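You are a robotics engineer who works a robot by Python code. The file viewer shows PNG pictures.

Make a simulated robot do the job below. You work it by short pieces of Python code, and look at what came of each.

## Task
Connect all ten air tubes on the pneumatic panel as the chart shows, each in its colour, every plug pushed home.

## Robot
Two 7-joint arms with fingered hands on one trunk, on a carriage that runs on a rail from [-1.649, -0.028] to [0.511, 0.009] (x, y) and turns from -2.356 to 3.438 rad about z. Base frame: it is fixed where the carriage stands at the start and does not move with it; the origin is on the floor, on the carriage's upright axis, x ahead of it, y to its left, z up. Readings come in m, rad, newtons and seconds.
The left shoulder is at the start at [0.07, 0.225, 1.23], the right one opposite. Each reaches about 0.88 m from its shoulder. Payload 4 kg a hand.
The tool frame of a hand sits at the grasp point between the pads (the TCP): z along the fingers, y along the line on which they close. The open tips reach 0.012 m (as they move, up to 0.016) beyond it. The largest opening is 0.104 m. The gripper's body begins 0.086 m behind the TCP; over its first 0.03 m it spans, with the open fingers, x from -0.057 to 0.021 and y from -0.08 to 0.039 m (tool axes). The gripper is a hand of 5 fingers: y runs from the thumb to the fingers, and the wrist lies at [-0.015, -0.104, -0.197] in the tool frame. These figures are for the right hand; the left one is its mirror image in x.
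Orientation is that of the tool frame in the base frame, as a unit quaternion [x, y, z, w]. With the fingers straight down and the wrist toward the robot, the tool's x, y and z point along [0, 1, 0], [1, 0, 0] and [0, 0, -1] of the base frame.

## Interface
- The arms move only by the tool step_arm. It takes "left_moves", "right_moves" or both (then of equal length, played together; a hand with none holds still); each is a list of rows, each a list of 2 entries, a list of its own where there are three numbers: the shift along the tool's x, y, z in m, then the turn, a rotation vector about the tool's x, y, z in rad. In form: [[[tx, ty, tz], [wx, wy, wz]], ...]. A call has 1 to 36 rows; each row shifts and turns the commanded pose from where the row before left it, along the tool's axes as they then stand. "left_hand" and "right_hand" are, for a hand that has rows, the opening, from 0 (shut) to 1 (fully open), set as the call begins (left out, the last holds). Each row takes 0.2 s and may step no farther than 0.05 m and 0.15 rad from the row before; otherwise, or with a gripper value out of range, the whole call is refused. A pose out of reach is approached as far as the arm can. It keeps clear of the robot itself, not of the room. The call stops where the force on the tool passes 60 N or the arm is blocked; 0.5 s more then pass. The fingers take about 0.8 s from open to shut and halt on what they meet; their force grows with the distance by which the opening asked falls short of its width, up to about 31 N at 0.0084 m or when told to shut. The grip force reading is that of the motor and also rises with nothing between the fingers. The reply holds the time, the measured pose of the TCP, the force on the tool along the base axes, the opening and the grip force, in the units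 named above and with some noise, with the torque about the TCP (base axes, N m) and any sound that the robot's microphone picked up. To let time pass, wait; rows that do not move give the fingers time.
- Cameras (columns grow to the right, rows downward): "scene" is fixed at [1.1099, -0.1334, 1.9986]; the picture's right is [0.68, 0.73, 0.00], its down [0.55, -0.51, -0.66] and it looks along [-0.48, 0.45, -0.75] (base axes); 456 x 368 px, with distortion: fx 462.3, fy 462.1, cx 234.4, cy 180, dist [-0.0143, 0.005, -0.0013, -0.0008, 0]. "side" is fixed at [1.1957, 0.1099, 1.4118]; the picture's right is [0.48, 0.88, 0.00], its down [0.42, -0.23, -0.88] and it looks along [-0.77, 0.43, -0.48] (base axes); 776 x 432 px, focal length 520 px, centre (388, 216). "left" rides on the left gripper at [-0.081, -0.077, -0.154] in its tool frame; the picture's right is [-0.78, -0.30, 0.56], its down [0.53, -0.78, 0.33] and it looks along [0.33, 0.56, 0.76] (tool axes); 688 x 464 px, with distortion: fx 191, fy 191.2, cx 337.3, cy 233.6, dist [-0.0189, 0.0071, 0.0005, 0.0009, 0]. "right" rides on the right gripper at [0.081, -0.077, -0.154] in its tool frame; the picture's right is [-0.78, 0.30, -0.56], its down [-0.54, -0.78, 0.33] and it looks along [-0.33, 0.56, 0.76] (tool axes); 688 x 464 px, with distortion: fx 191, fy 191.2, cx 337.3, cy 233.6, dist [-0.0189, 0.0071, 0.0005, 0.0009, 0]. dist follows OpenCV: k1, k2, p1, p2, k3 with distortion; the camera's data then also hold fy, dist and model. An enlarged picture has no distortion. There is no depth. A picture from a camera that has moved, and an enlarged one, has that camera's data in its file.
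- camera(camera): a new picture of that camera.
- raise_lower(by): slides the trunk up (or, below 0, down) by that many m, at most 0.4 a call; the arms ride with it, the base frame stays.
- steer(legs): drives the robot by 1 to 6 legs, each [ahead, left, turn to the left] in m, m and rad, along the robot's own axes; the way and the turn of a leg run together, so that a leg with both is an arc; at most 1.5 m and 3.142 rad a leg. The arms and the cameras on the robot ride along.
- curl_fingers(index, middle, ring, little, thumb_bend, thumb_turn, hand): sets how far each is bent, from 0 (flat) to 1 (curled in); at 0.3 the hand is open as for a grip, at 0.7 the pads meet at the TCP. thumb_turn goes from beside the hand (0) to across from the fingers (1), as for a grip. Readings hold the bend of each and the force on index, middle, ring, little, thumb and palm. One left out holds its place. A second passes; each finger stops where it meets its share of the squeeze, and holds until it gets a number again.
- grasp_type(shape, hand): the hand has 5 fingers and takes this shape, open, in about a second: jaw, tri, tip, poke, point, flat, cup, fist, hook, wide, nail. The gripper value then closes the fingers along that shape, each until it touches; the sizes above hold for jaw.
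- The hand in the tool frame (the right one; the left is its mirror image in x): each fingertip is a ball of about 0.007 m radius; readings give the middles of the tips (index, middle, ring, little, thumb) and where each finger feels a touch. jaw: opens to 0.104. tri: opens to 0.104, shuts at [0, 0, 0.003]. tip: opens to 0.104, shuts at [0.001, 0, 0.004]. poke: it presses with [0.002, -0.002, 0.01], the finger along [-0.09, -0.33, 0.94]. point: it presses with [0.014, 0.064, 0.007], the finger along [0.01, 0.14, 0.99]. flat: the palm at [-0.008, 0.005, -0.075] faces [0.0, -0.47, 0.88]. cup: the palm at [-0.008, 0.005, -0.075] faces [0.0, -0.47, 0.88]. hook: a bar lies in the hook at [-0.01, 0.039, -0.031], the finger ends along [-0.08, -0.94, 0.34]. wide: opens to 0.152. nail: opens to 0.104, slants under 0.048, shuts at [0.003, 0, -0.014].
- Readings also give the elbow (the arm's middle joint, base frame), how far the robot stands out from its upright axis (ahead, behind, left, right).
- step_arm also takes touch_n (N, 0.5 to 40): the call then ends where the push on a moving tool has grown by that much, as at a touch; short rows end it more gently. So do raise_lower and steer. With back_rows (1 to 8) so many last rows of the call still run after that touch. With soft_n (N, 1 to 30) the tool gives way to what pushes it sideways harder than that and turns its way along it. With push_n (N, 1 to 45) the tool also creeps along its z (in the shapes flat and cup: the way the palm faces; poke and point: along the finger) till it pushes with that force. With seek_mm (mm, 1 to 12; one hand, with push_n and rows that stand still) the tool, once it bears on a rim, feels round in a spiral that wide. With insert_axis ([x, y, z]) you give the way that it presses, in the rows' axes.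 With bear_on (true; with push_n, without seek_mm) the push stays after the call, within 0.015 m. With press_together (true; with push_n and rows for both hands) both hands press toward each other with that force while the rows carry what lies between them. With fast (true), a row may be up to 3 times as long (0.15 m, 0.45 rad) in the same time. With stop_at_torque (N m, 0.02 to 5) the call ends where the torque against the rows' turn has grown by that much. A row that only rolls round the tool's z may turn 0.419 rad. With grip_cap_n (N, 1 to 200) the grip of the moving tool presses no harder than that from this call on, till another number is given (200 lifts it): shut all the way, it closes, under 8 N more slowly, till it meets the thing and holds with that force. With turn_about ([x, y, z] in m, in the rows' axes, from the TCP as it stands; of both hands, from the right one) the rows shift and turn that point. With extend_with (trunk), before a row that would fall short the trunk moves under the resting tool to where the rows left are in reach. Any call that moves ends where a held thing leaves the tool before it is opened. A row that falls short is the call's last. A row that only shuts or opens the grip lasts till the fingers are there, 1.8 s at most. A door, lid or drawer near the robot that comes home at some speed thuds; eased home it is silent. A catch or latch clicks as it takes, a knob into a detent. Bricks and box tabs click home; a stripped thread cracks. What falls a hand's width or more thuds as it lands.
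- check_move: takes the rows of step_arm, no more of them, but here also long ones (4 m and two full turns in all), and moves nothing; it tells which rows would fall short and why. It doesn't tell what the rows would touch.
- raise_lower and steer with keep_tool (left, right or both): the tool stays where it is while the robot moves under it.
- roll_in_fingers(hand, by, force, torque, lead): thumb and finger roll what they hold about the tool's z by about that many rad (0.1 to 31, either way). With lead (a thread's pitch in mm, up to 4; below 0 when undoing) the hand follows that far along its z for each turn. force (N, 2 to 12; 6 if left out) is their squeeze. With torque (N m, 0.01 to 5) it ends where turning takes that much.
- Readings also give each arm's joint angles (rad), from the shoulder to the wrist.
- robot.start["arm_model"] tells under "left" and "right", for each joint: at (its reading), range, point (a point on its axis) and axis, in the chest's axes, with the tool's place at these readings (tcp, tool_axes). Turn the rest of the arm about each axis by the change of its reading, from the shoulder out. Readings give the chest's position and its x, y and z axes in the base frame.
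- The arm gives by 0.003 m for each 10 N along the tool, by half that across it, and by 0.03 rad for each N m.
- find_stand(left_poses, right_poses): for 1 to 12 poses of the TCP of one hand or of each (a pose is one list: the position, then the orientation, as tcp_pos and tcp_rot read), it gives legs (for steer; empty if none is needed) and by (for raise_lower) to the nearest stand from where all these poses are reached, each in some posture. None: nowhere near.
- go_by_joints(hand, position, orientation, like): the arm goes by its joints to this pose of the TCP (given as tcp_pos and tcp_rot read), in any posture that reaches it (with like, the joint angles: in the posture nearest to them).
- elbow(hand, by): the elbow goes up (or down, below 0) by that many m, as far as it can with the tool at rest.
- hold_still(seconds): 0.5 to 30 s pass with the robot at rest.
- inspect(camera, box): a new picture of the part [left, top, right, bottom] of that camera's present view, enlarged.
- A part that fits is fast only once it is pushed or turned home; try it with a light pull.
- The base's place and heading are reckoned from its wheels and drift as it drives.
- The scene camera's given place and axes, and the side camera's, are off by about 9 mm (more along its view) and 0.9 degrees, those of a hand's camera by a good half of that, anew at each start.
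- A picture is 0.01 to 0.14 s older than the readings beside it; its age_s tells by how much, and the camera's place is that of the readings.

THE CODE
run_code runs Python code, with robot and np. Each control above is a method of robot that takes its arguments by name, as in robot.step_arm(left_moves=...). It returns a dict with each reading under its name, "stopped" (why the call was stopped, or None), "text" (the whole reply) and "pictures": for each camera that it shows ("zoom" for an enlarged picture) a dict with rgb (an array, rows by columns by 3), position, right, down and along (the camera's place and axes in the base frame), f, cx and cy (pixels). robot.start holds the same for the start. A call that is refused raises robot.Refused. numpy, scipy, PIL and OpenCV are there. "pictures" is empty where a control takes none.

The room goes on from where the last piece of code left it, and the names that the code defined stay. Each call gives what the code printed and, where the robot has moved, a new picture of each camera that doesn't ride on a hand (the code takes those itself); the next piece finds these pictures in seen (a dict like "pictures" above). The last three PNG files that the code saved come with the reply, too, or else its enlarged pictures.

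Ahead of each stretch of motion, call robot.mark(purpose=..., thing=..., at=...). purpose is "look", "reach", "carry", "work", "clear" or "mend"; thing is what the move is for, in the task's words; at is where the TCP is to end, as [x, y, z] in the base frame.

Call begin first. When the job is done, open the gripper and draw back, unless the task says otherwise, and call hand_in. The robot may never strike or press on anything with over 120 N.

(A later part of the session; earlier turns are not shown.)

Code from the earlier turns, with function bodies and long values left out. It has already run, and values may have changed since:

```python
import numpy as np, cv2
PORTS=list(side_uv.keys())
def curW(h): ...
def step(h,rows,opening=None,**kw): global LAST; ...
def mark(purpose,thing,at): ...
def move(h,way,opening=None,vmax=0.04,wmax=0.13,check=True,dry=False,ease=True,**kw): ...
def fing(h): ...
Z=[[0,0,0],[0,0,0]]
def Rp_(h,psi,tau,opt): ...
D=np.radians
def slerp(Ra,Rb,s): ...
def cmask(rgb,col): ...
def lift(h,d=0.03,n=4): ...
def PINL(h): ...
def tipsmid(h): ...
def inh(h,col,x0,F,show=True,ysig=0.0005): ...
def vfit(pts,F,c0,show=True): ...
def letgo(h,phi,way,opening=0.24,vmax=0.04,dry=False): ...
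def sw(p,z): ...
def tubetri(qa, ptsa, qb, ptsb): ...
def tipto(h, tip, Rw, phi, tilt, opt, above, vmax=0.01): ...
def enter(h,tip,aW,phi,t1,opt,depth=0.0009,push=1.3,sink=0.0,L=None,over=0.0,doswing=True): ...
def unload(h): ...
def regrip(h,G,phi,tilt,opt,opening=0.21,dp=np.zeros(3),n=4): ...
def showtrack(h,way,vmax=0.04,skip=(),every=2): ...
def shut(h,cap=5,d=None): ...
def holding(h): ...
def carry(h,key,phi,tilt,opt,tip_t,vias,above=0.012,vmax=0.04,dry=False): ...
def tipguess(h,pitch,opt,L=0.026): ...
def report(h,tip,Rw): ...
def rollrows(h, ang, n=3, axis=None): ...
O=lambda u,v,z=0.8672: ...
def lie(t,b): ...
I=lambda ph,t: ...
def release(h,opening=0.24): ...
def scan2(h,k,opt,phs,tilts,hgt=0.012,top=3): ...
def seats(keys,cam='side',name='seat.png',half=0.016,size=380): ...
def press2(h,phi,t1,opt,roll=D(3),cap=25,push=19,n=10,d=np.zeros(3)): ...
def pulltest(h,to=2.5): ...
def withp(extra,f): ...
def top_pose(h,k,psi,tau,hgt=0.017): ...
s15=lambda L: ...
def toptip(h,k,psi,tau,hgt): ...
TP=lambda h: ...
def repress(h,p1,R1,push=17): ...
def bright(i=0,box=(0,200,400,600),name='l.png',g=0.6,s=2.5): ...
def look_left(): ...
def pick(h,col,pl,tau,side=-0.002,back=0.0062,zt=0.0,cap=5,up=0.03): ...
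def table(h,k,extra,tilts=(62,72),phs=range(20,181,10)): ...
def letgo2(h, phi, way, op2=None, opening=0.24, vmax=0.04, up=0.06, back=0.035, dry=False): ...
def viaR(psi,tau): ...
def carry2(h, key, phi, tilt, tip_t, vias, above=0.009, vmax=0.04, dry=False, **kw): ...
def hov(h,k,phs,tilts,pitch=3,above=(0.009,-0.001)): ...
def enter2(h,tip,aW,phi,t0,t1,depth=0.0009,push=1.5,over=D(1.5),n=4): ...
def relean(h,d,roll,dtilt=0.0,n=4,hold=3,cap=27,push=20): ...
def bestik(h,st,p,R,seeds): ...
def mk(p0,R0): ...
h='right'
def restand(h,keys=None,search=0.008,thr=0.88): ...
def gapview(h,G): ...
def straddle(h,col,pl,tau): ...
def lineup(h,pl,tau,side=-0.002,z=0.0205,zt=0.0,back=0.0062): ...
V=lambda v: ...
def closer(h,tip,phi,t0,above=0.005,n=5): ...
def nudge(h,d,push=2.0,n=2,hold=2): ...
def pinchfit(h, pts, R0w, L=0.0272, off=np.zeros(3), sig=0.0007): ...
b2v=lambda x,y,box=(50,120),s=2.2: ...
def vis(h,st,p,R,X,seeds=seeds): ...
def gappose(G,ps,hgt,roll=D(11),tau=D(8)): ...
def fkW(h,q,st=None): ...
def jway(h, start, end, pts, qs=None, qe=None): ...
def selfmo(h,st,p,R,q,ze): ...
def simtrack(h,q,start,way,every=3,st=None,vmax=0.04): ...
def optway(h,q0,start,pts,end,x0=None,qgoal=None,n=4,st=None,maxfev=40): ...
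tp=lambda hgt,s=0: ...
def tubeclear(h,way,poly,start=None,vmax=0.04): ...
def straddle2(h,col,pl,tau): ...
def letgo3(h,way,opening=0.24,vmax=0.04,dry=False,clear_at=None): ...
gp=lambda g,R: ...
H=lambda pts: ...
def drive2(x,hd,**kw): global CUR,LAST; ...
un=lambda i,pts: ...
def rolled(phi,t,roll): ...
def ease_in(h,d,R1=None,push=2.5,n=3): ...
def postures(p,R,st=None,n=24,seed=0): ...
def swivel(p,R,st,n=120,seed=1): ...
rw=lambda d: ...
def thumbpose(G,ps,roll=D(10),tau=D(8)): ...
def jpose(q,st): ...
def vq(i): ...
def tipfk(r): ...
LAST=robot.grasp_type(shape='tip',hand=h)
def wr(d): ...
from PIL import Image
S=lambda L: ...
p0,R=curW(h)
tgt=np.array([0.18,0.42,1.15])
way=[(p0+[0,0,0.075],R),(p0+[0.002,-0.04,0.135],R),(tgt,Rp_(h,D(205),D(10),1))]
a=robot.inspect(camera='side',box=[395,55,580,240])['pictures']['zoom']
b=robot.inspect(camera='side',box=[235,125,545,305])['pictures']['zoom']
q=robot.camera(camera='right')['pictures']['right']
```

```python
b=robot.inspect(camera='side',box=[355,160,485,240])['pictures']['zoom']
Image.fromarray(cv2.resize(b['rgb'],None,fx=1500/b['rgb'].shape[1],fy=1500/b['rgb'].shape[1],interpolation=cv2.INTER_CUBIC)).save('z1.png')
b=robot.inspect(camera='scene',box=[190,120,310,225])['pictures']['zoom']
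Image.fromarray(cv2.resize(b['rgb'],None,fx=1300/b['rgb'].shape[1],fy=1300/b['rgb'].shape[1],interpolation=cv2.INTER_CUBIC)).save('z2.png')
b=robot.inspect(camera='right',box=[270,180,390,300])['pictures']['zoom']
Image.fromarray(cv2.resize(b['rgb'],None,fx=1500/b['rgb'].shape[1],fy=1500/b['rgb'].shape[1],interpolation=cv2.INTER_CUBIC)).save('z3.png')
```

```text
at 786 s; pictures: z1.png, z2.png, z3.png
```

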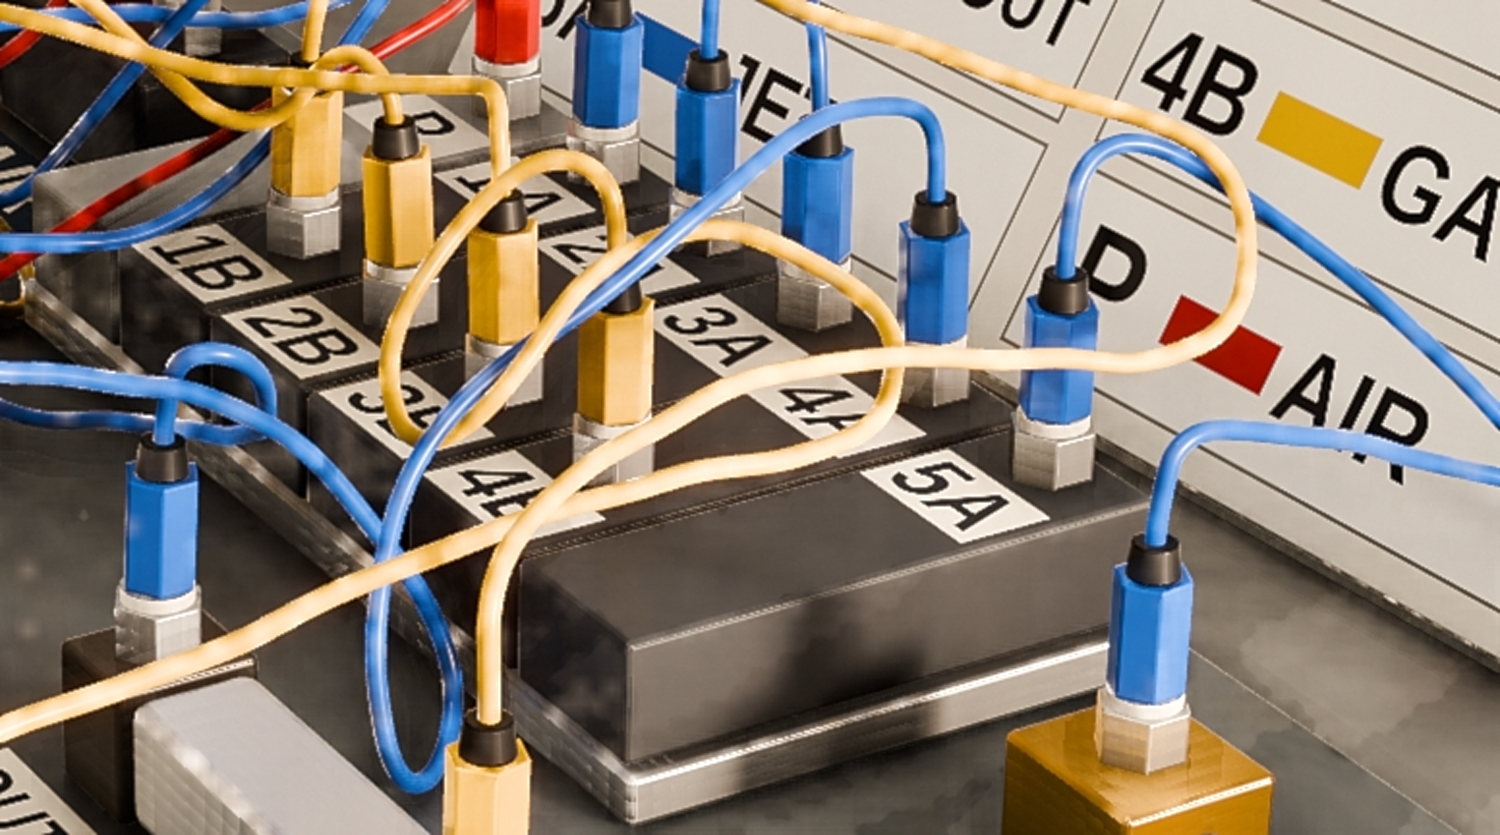

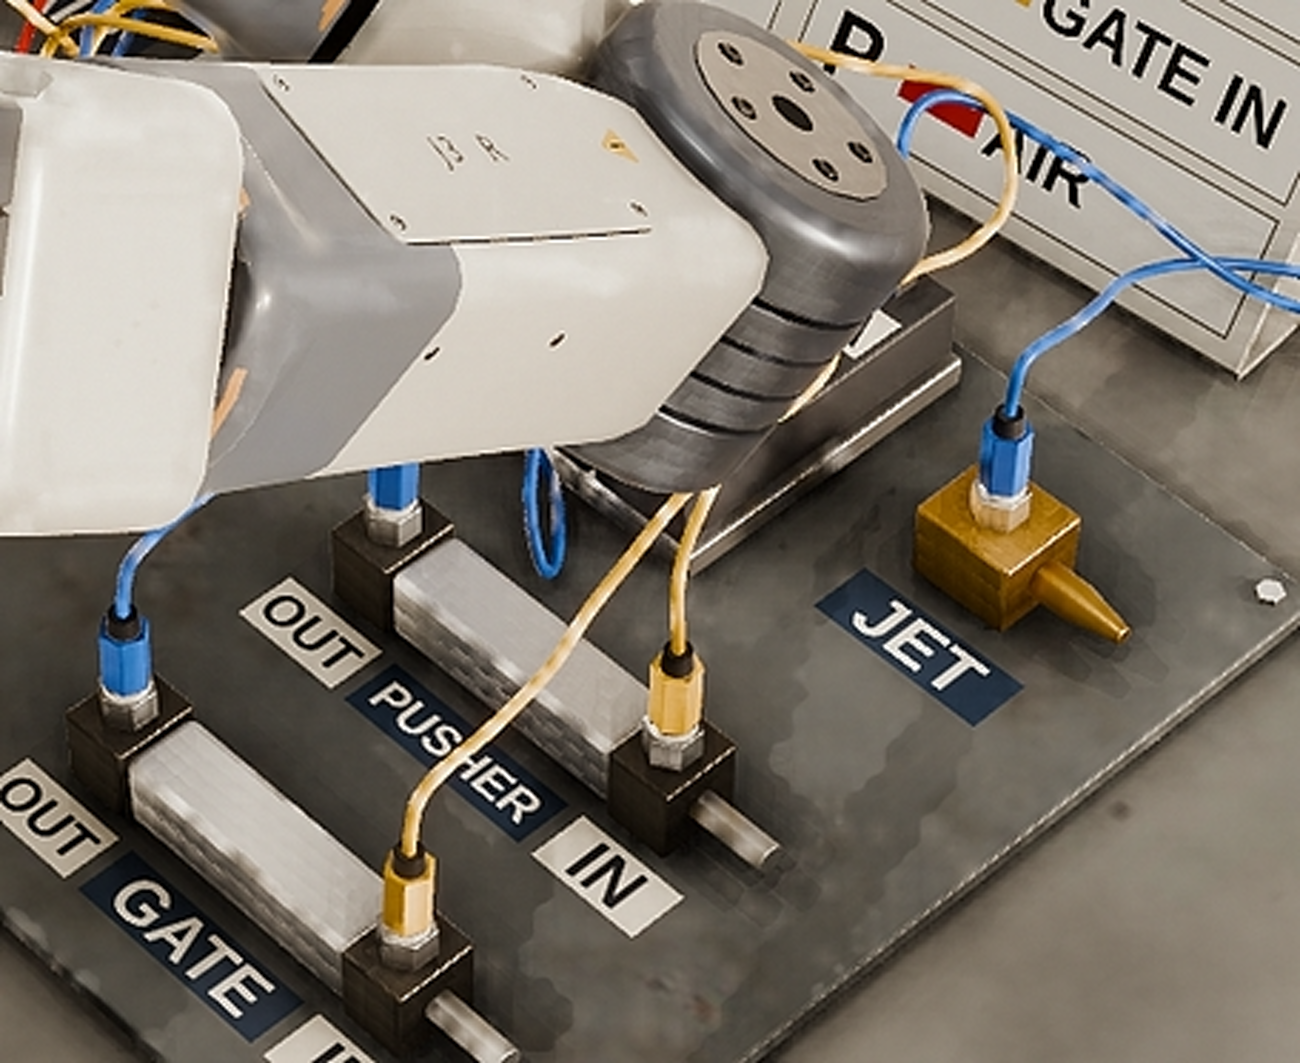

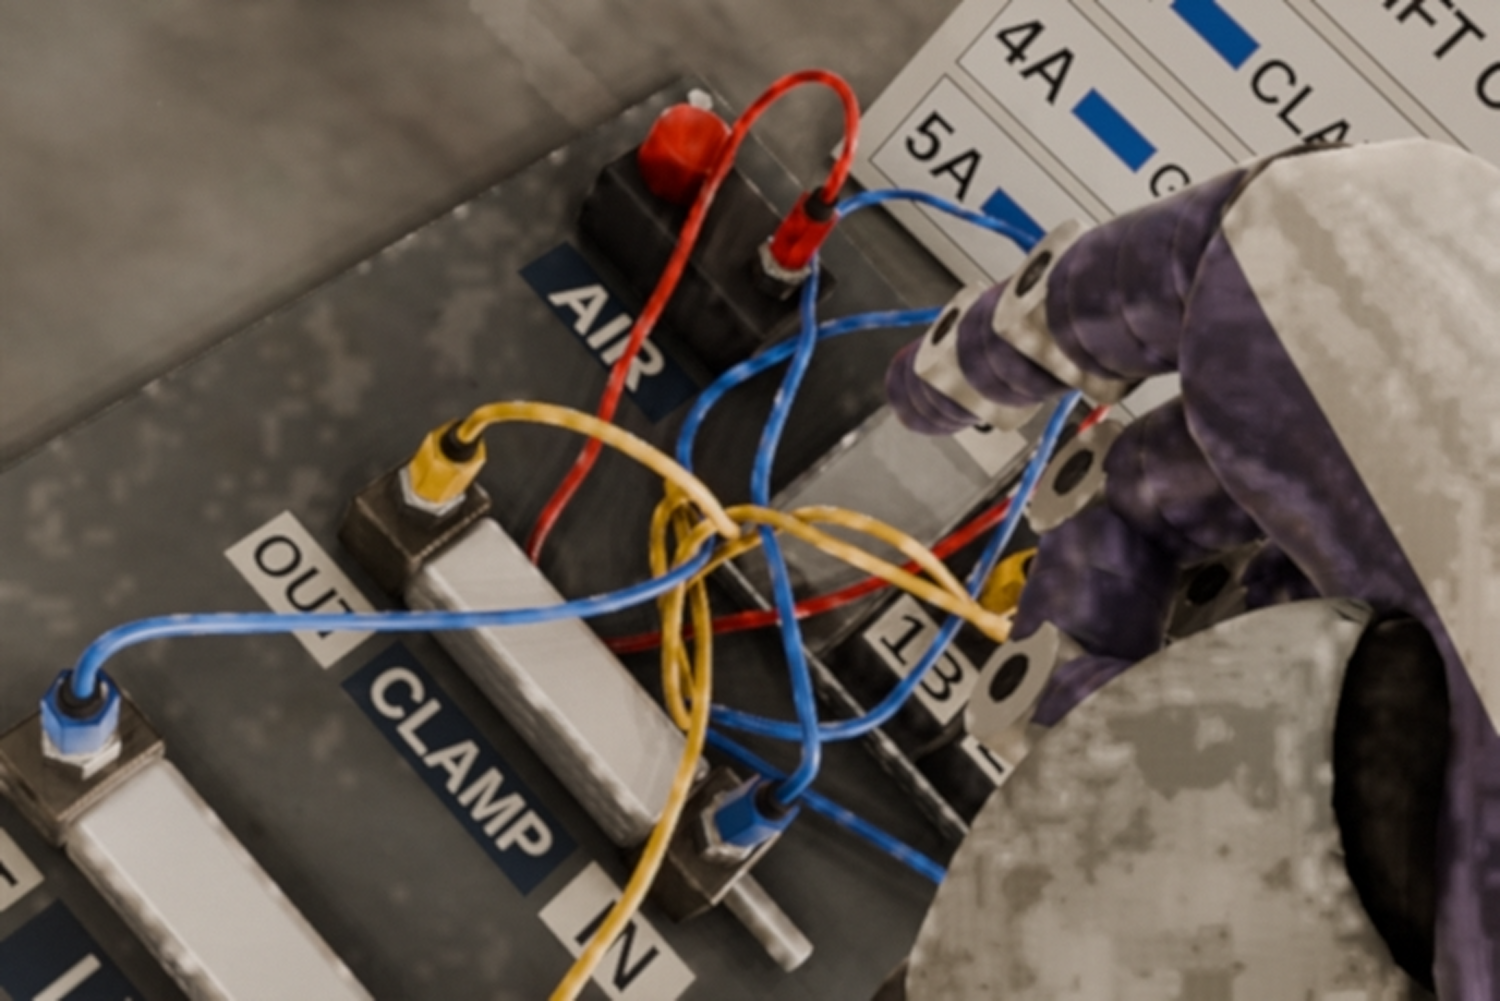

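```python
b=robot.inspect(camera='side',box=[318,143,402,199])['pictures']['zoom']
Image.fromarray(cv2.resize(b['rgb'],None,fx=1500/b['rgb'].shape[1],fy=1500/b['rgb'].shape[1],interpolation=cv2.INTER_CUBIC)).save('z1.png')
b=robot.inspect(camera='right',box=[310,228,366,280])['pictures']['zoom']
im=cv2.resize(b['rgb'],None,fx=1500/b['rgb'].shape[1],fy=1500/b['rgb'].shape[1],interpolation=cv2.INTER_CUBIC)
Image.fromarray(np.clip(255*(im/255.)**0.75*1.1,0,255).astype(np.uint8)).save('z3.png')
```

```text
at 789 s; pictures: z1.png, z3.png
```

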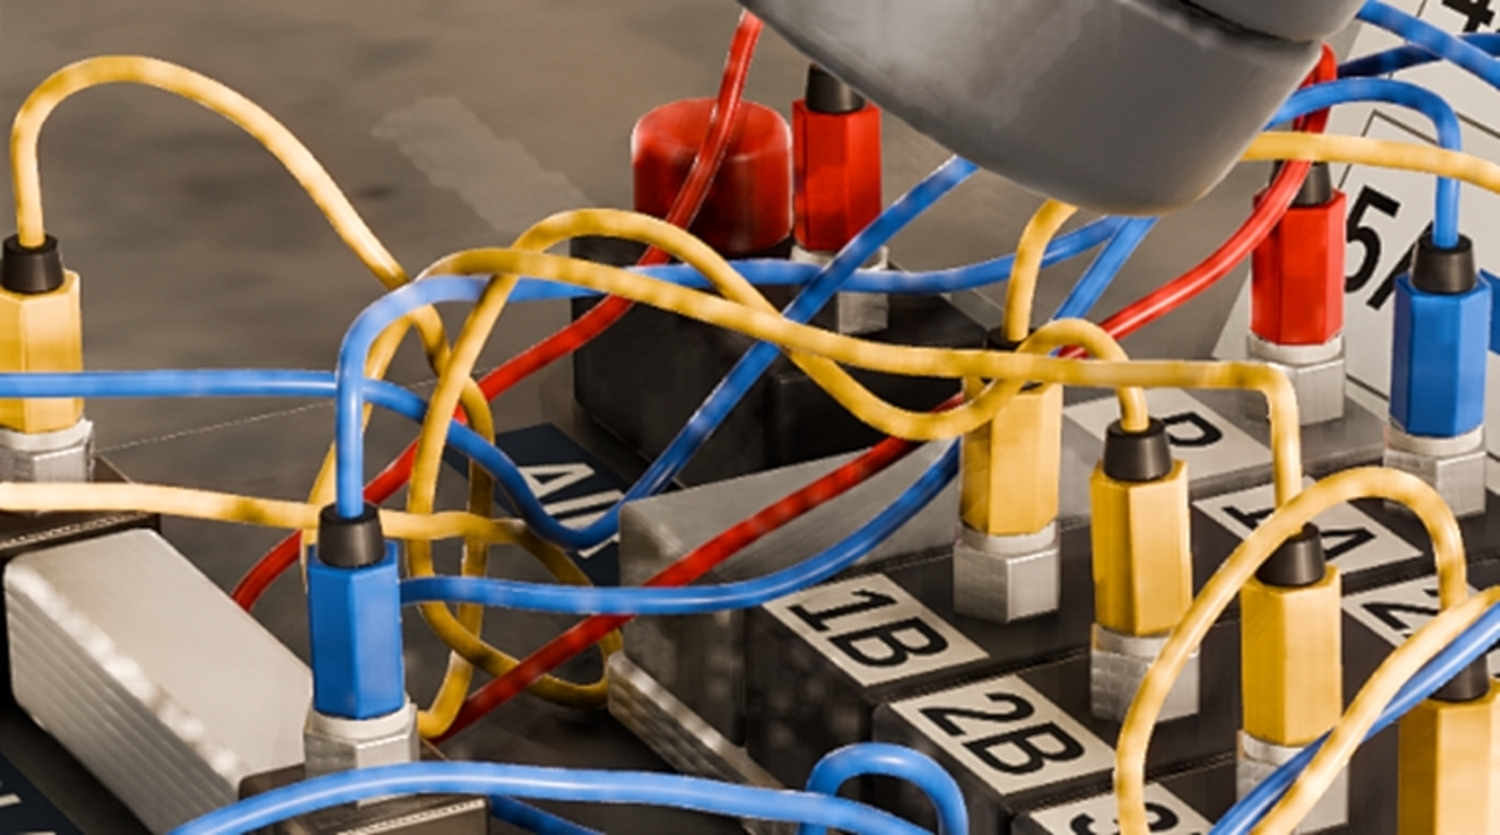

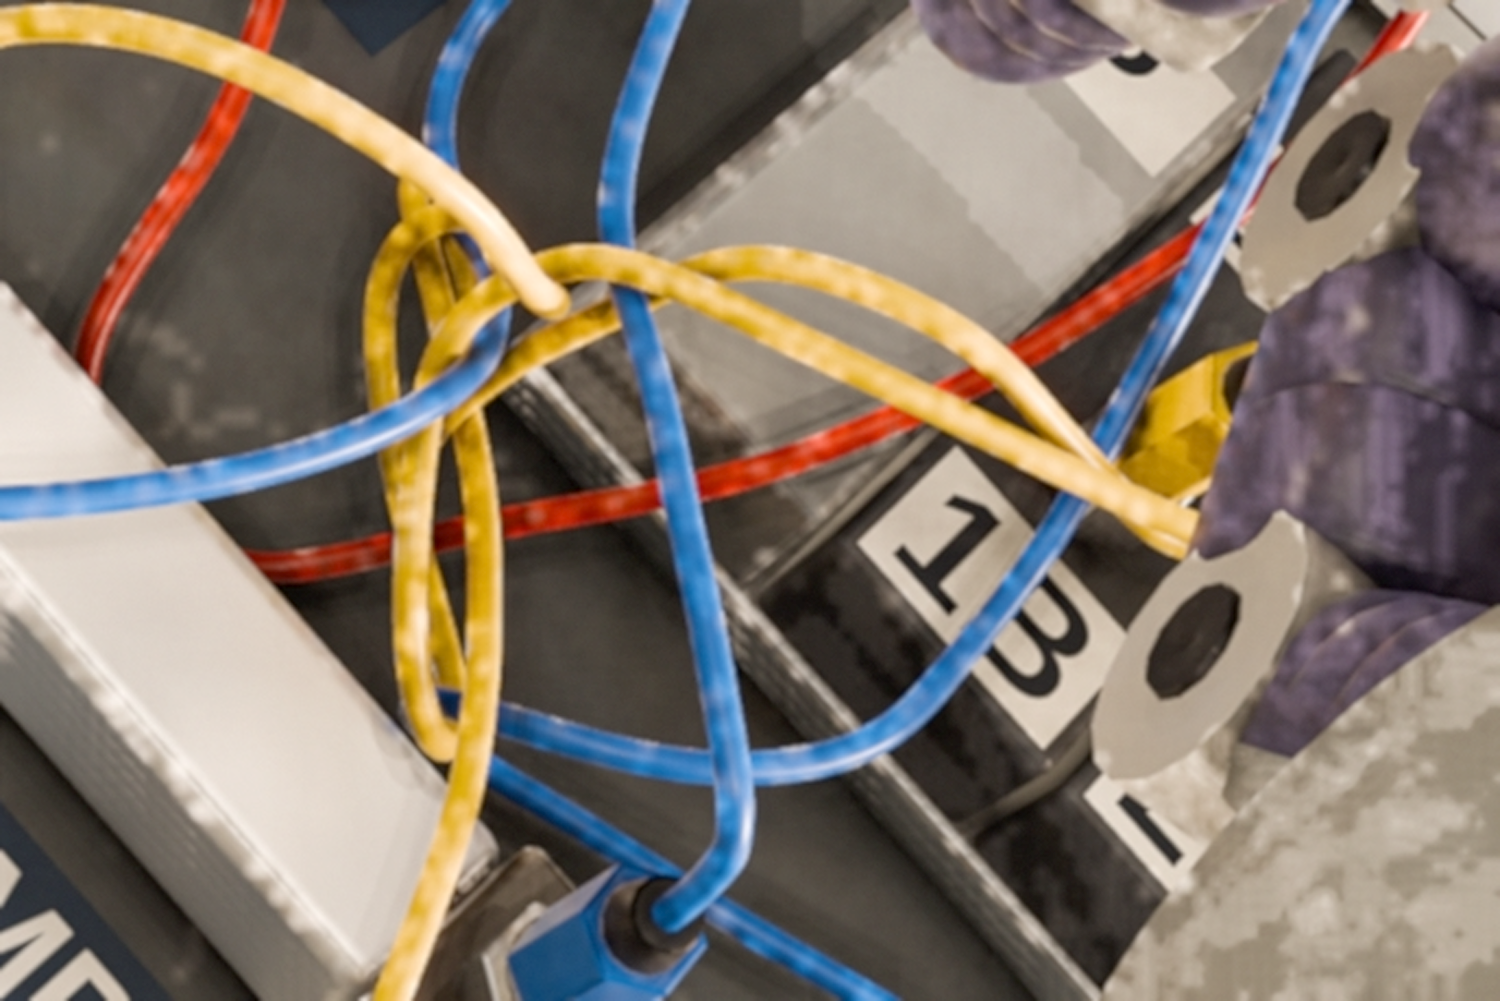

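```python
mark('clear','air tubes',curW('left')[0])
step('left',[Z],opening=1.0)
print(LAST['left_opening'],LAST['right_opening'],LAST['left_wrist_force'],LAST['right_wrist_force'])
```

```text
t 794.2 stopped None | pos [-0.1465, 0.2066, 1.081] F [0.1, -0.2, -0.2] T [-0.01, -0.04, -0.02] open 0.0974 grip 0.0
   q [0.225, 0.955, -0.274, 2.231, 0.579, -1.464, 0.525] elbow [-0.0888, -0.1772, 1.1767] chest [0.395, 0.0064, 1.368] base [0.3969, 0.0069, 2.195]
    ["left joints allow a turn about the tool's z of: [3.84, -0.698]", 'stops so far: 1, the hardest at 72 N']
0.0974 0.0973 [0.1, -0.2, -0.2] [-0.1, -0.4, 0.1]
at 794 s; pictures: scene, side
```

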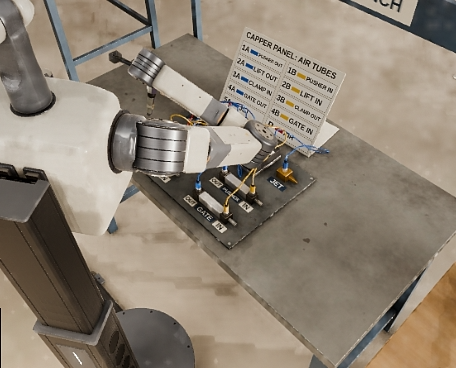

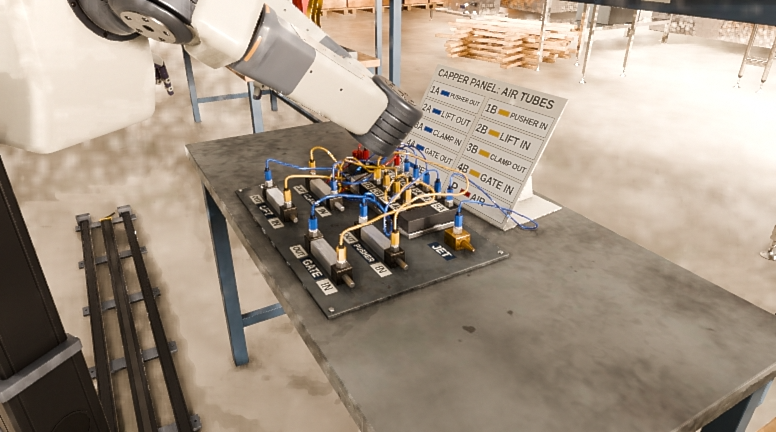

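Request:
hand_in()

```text
Handed in.
```

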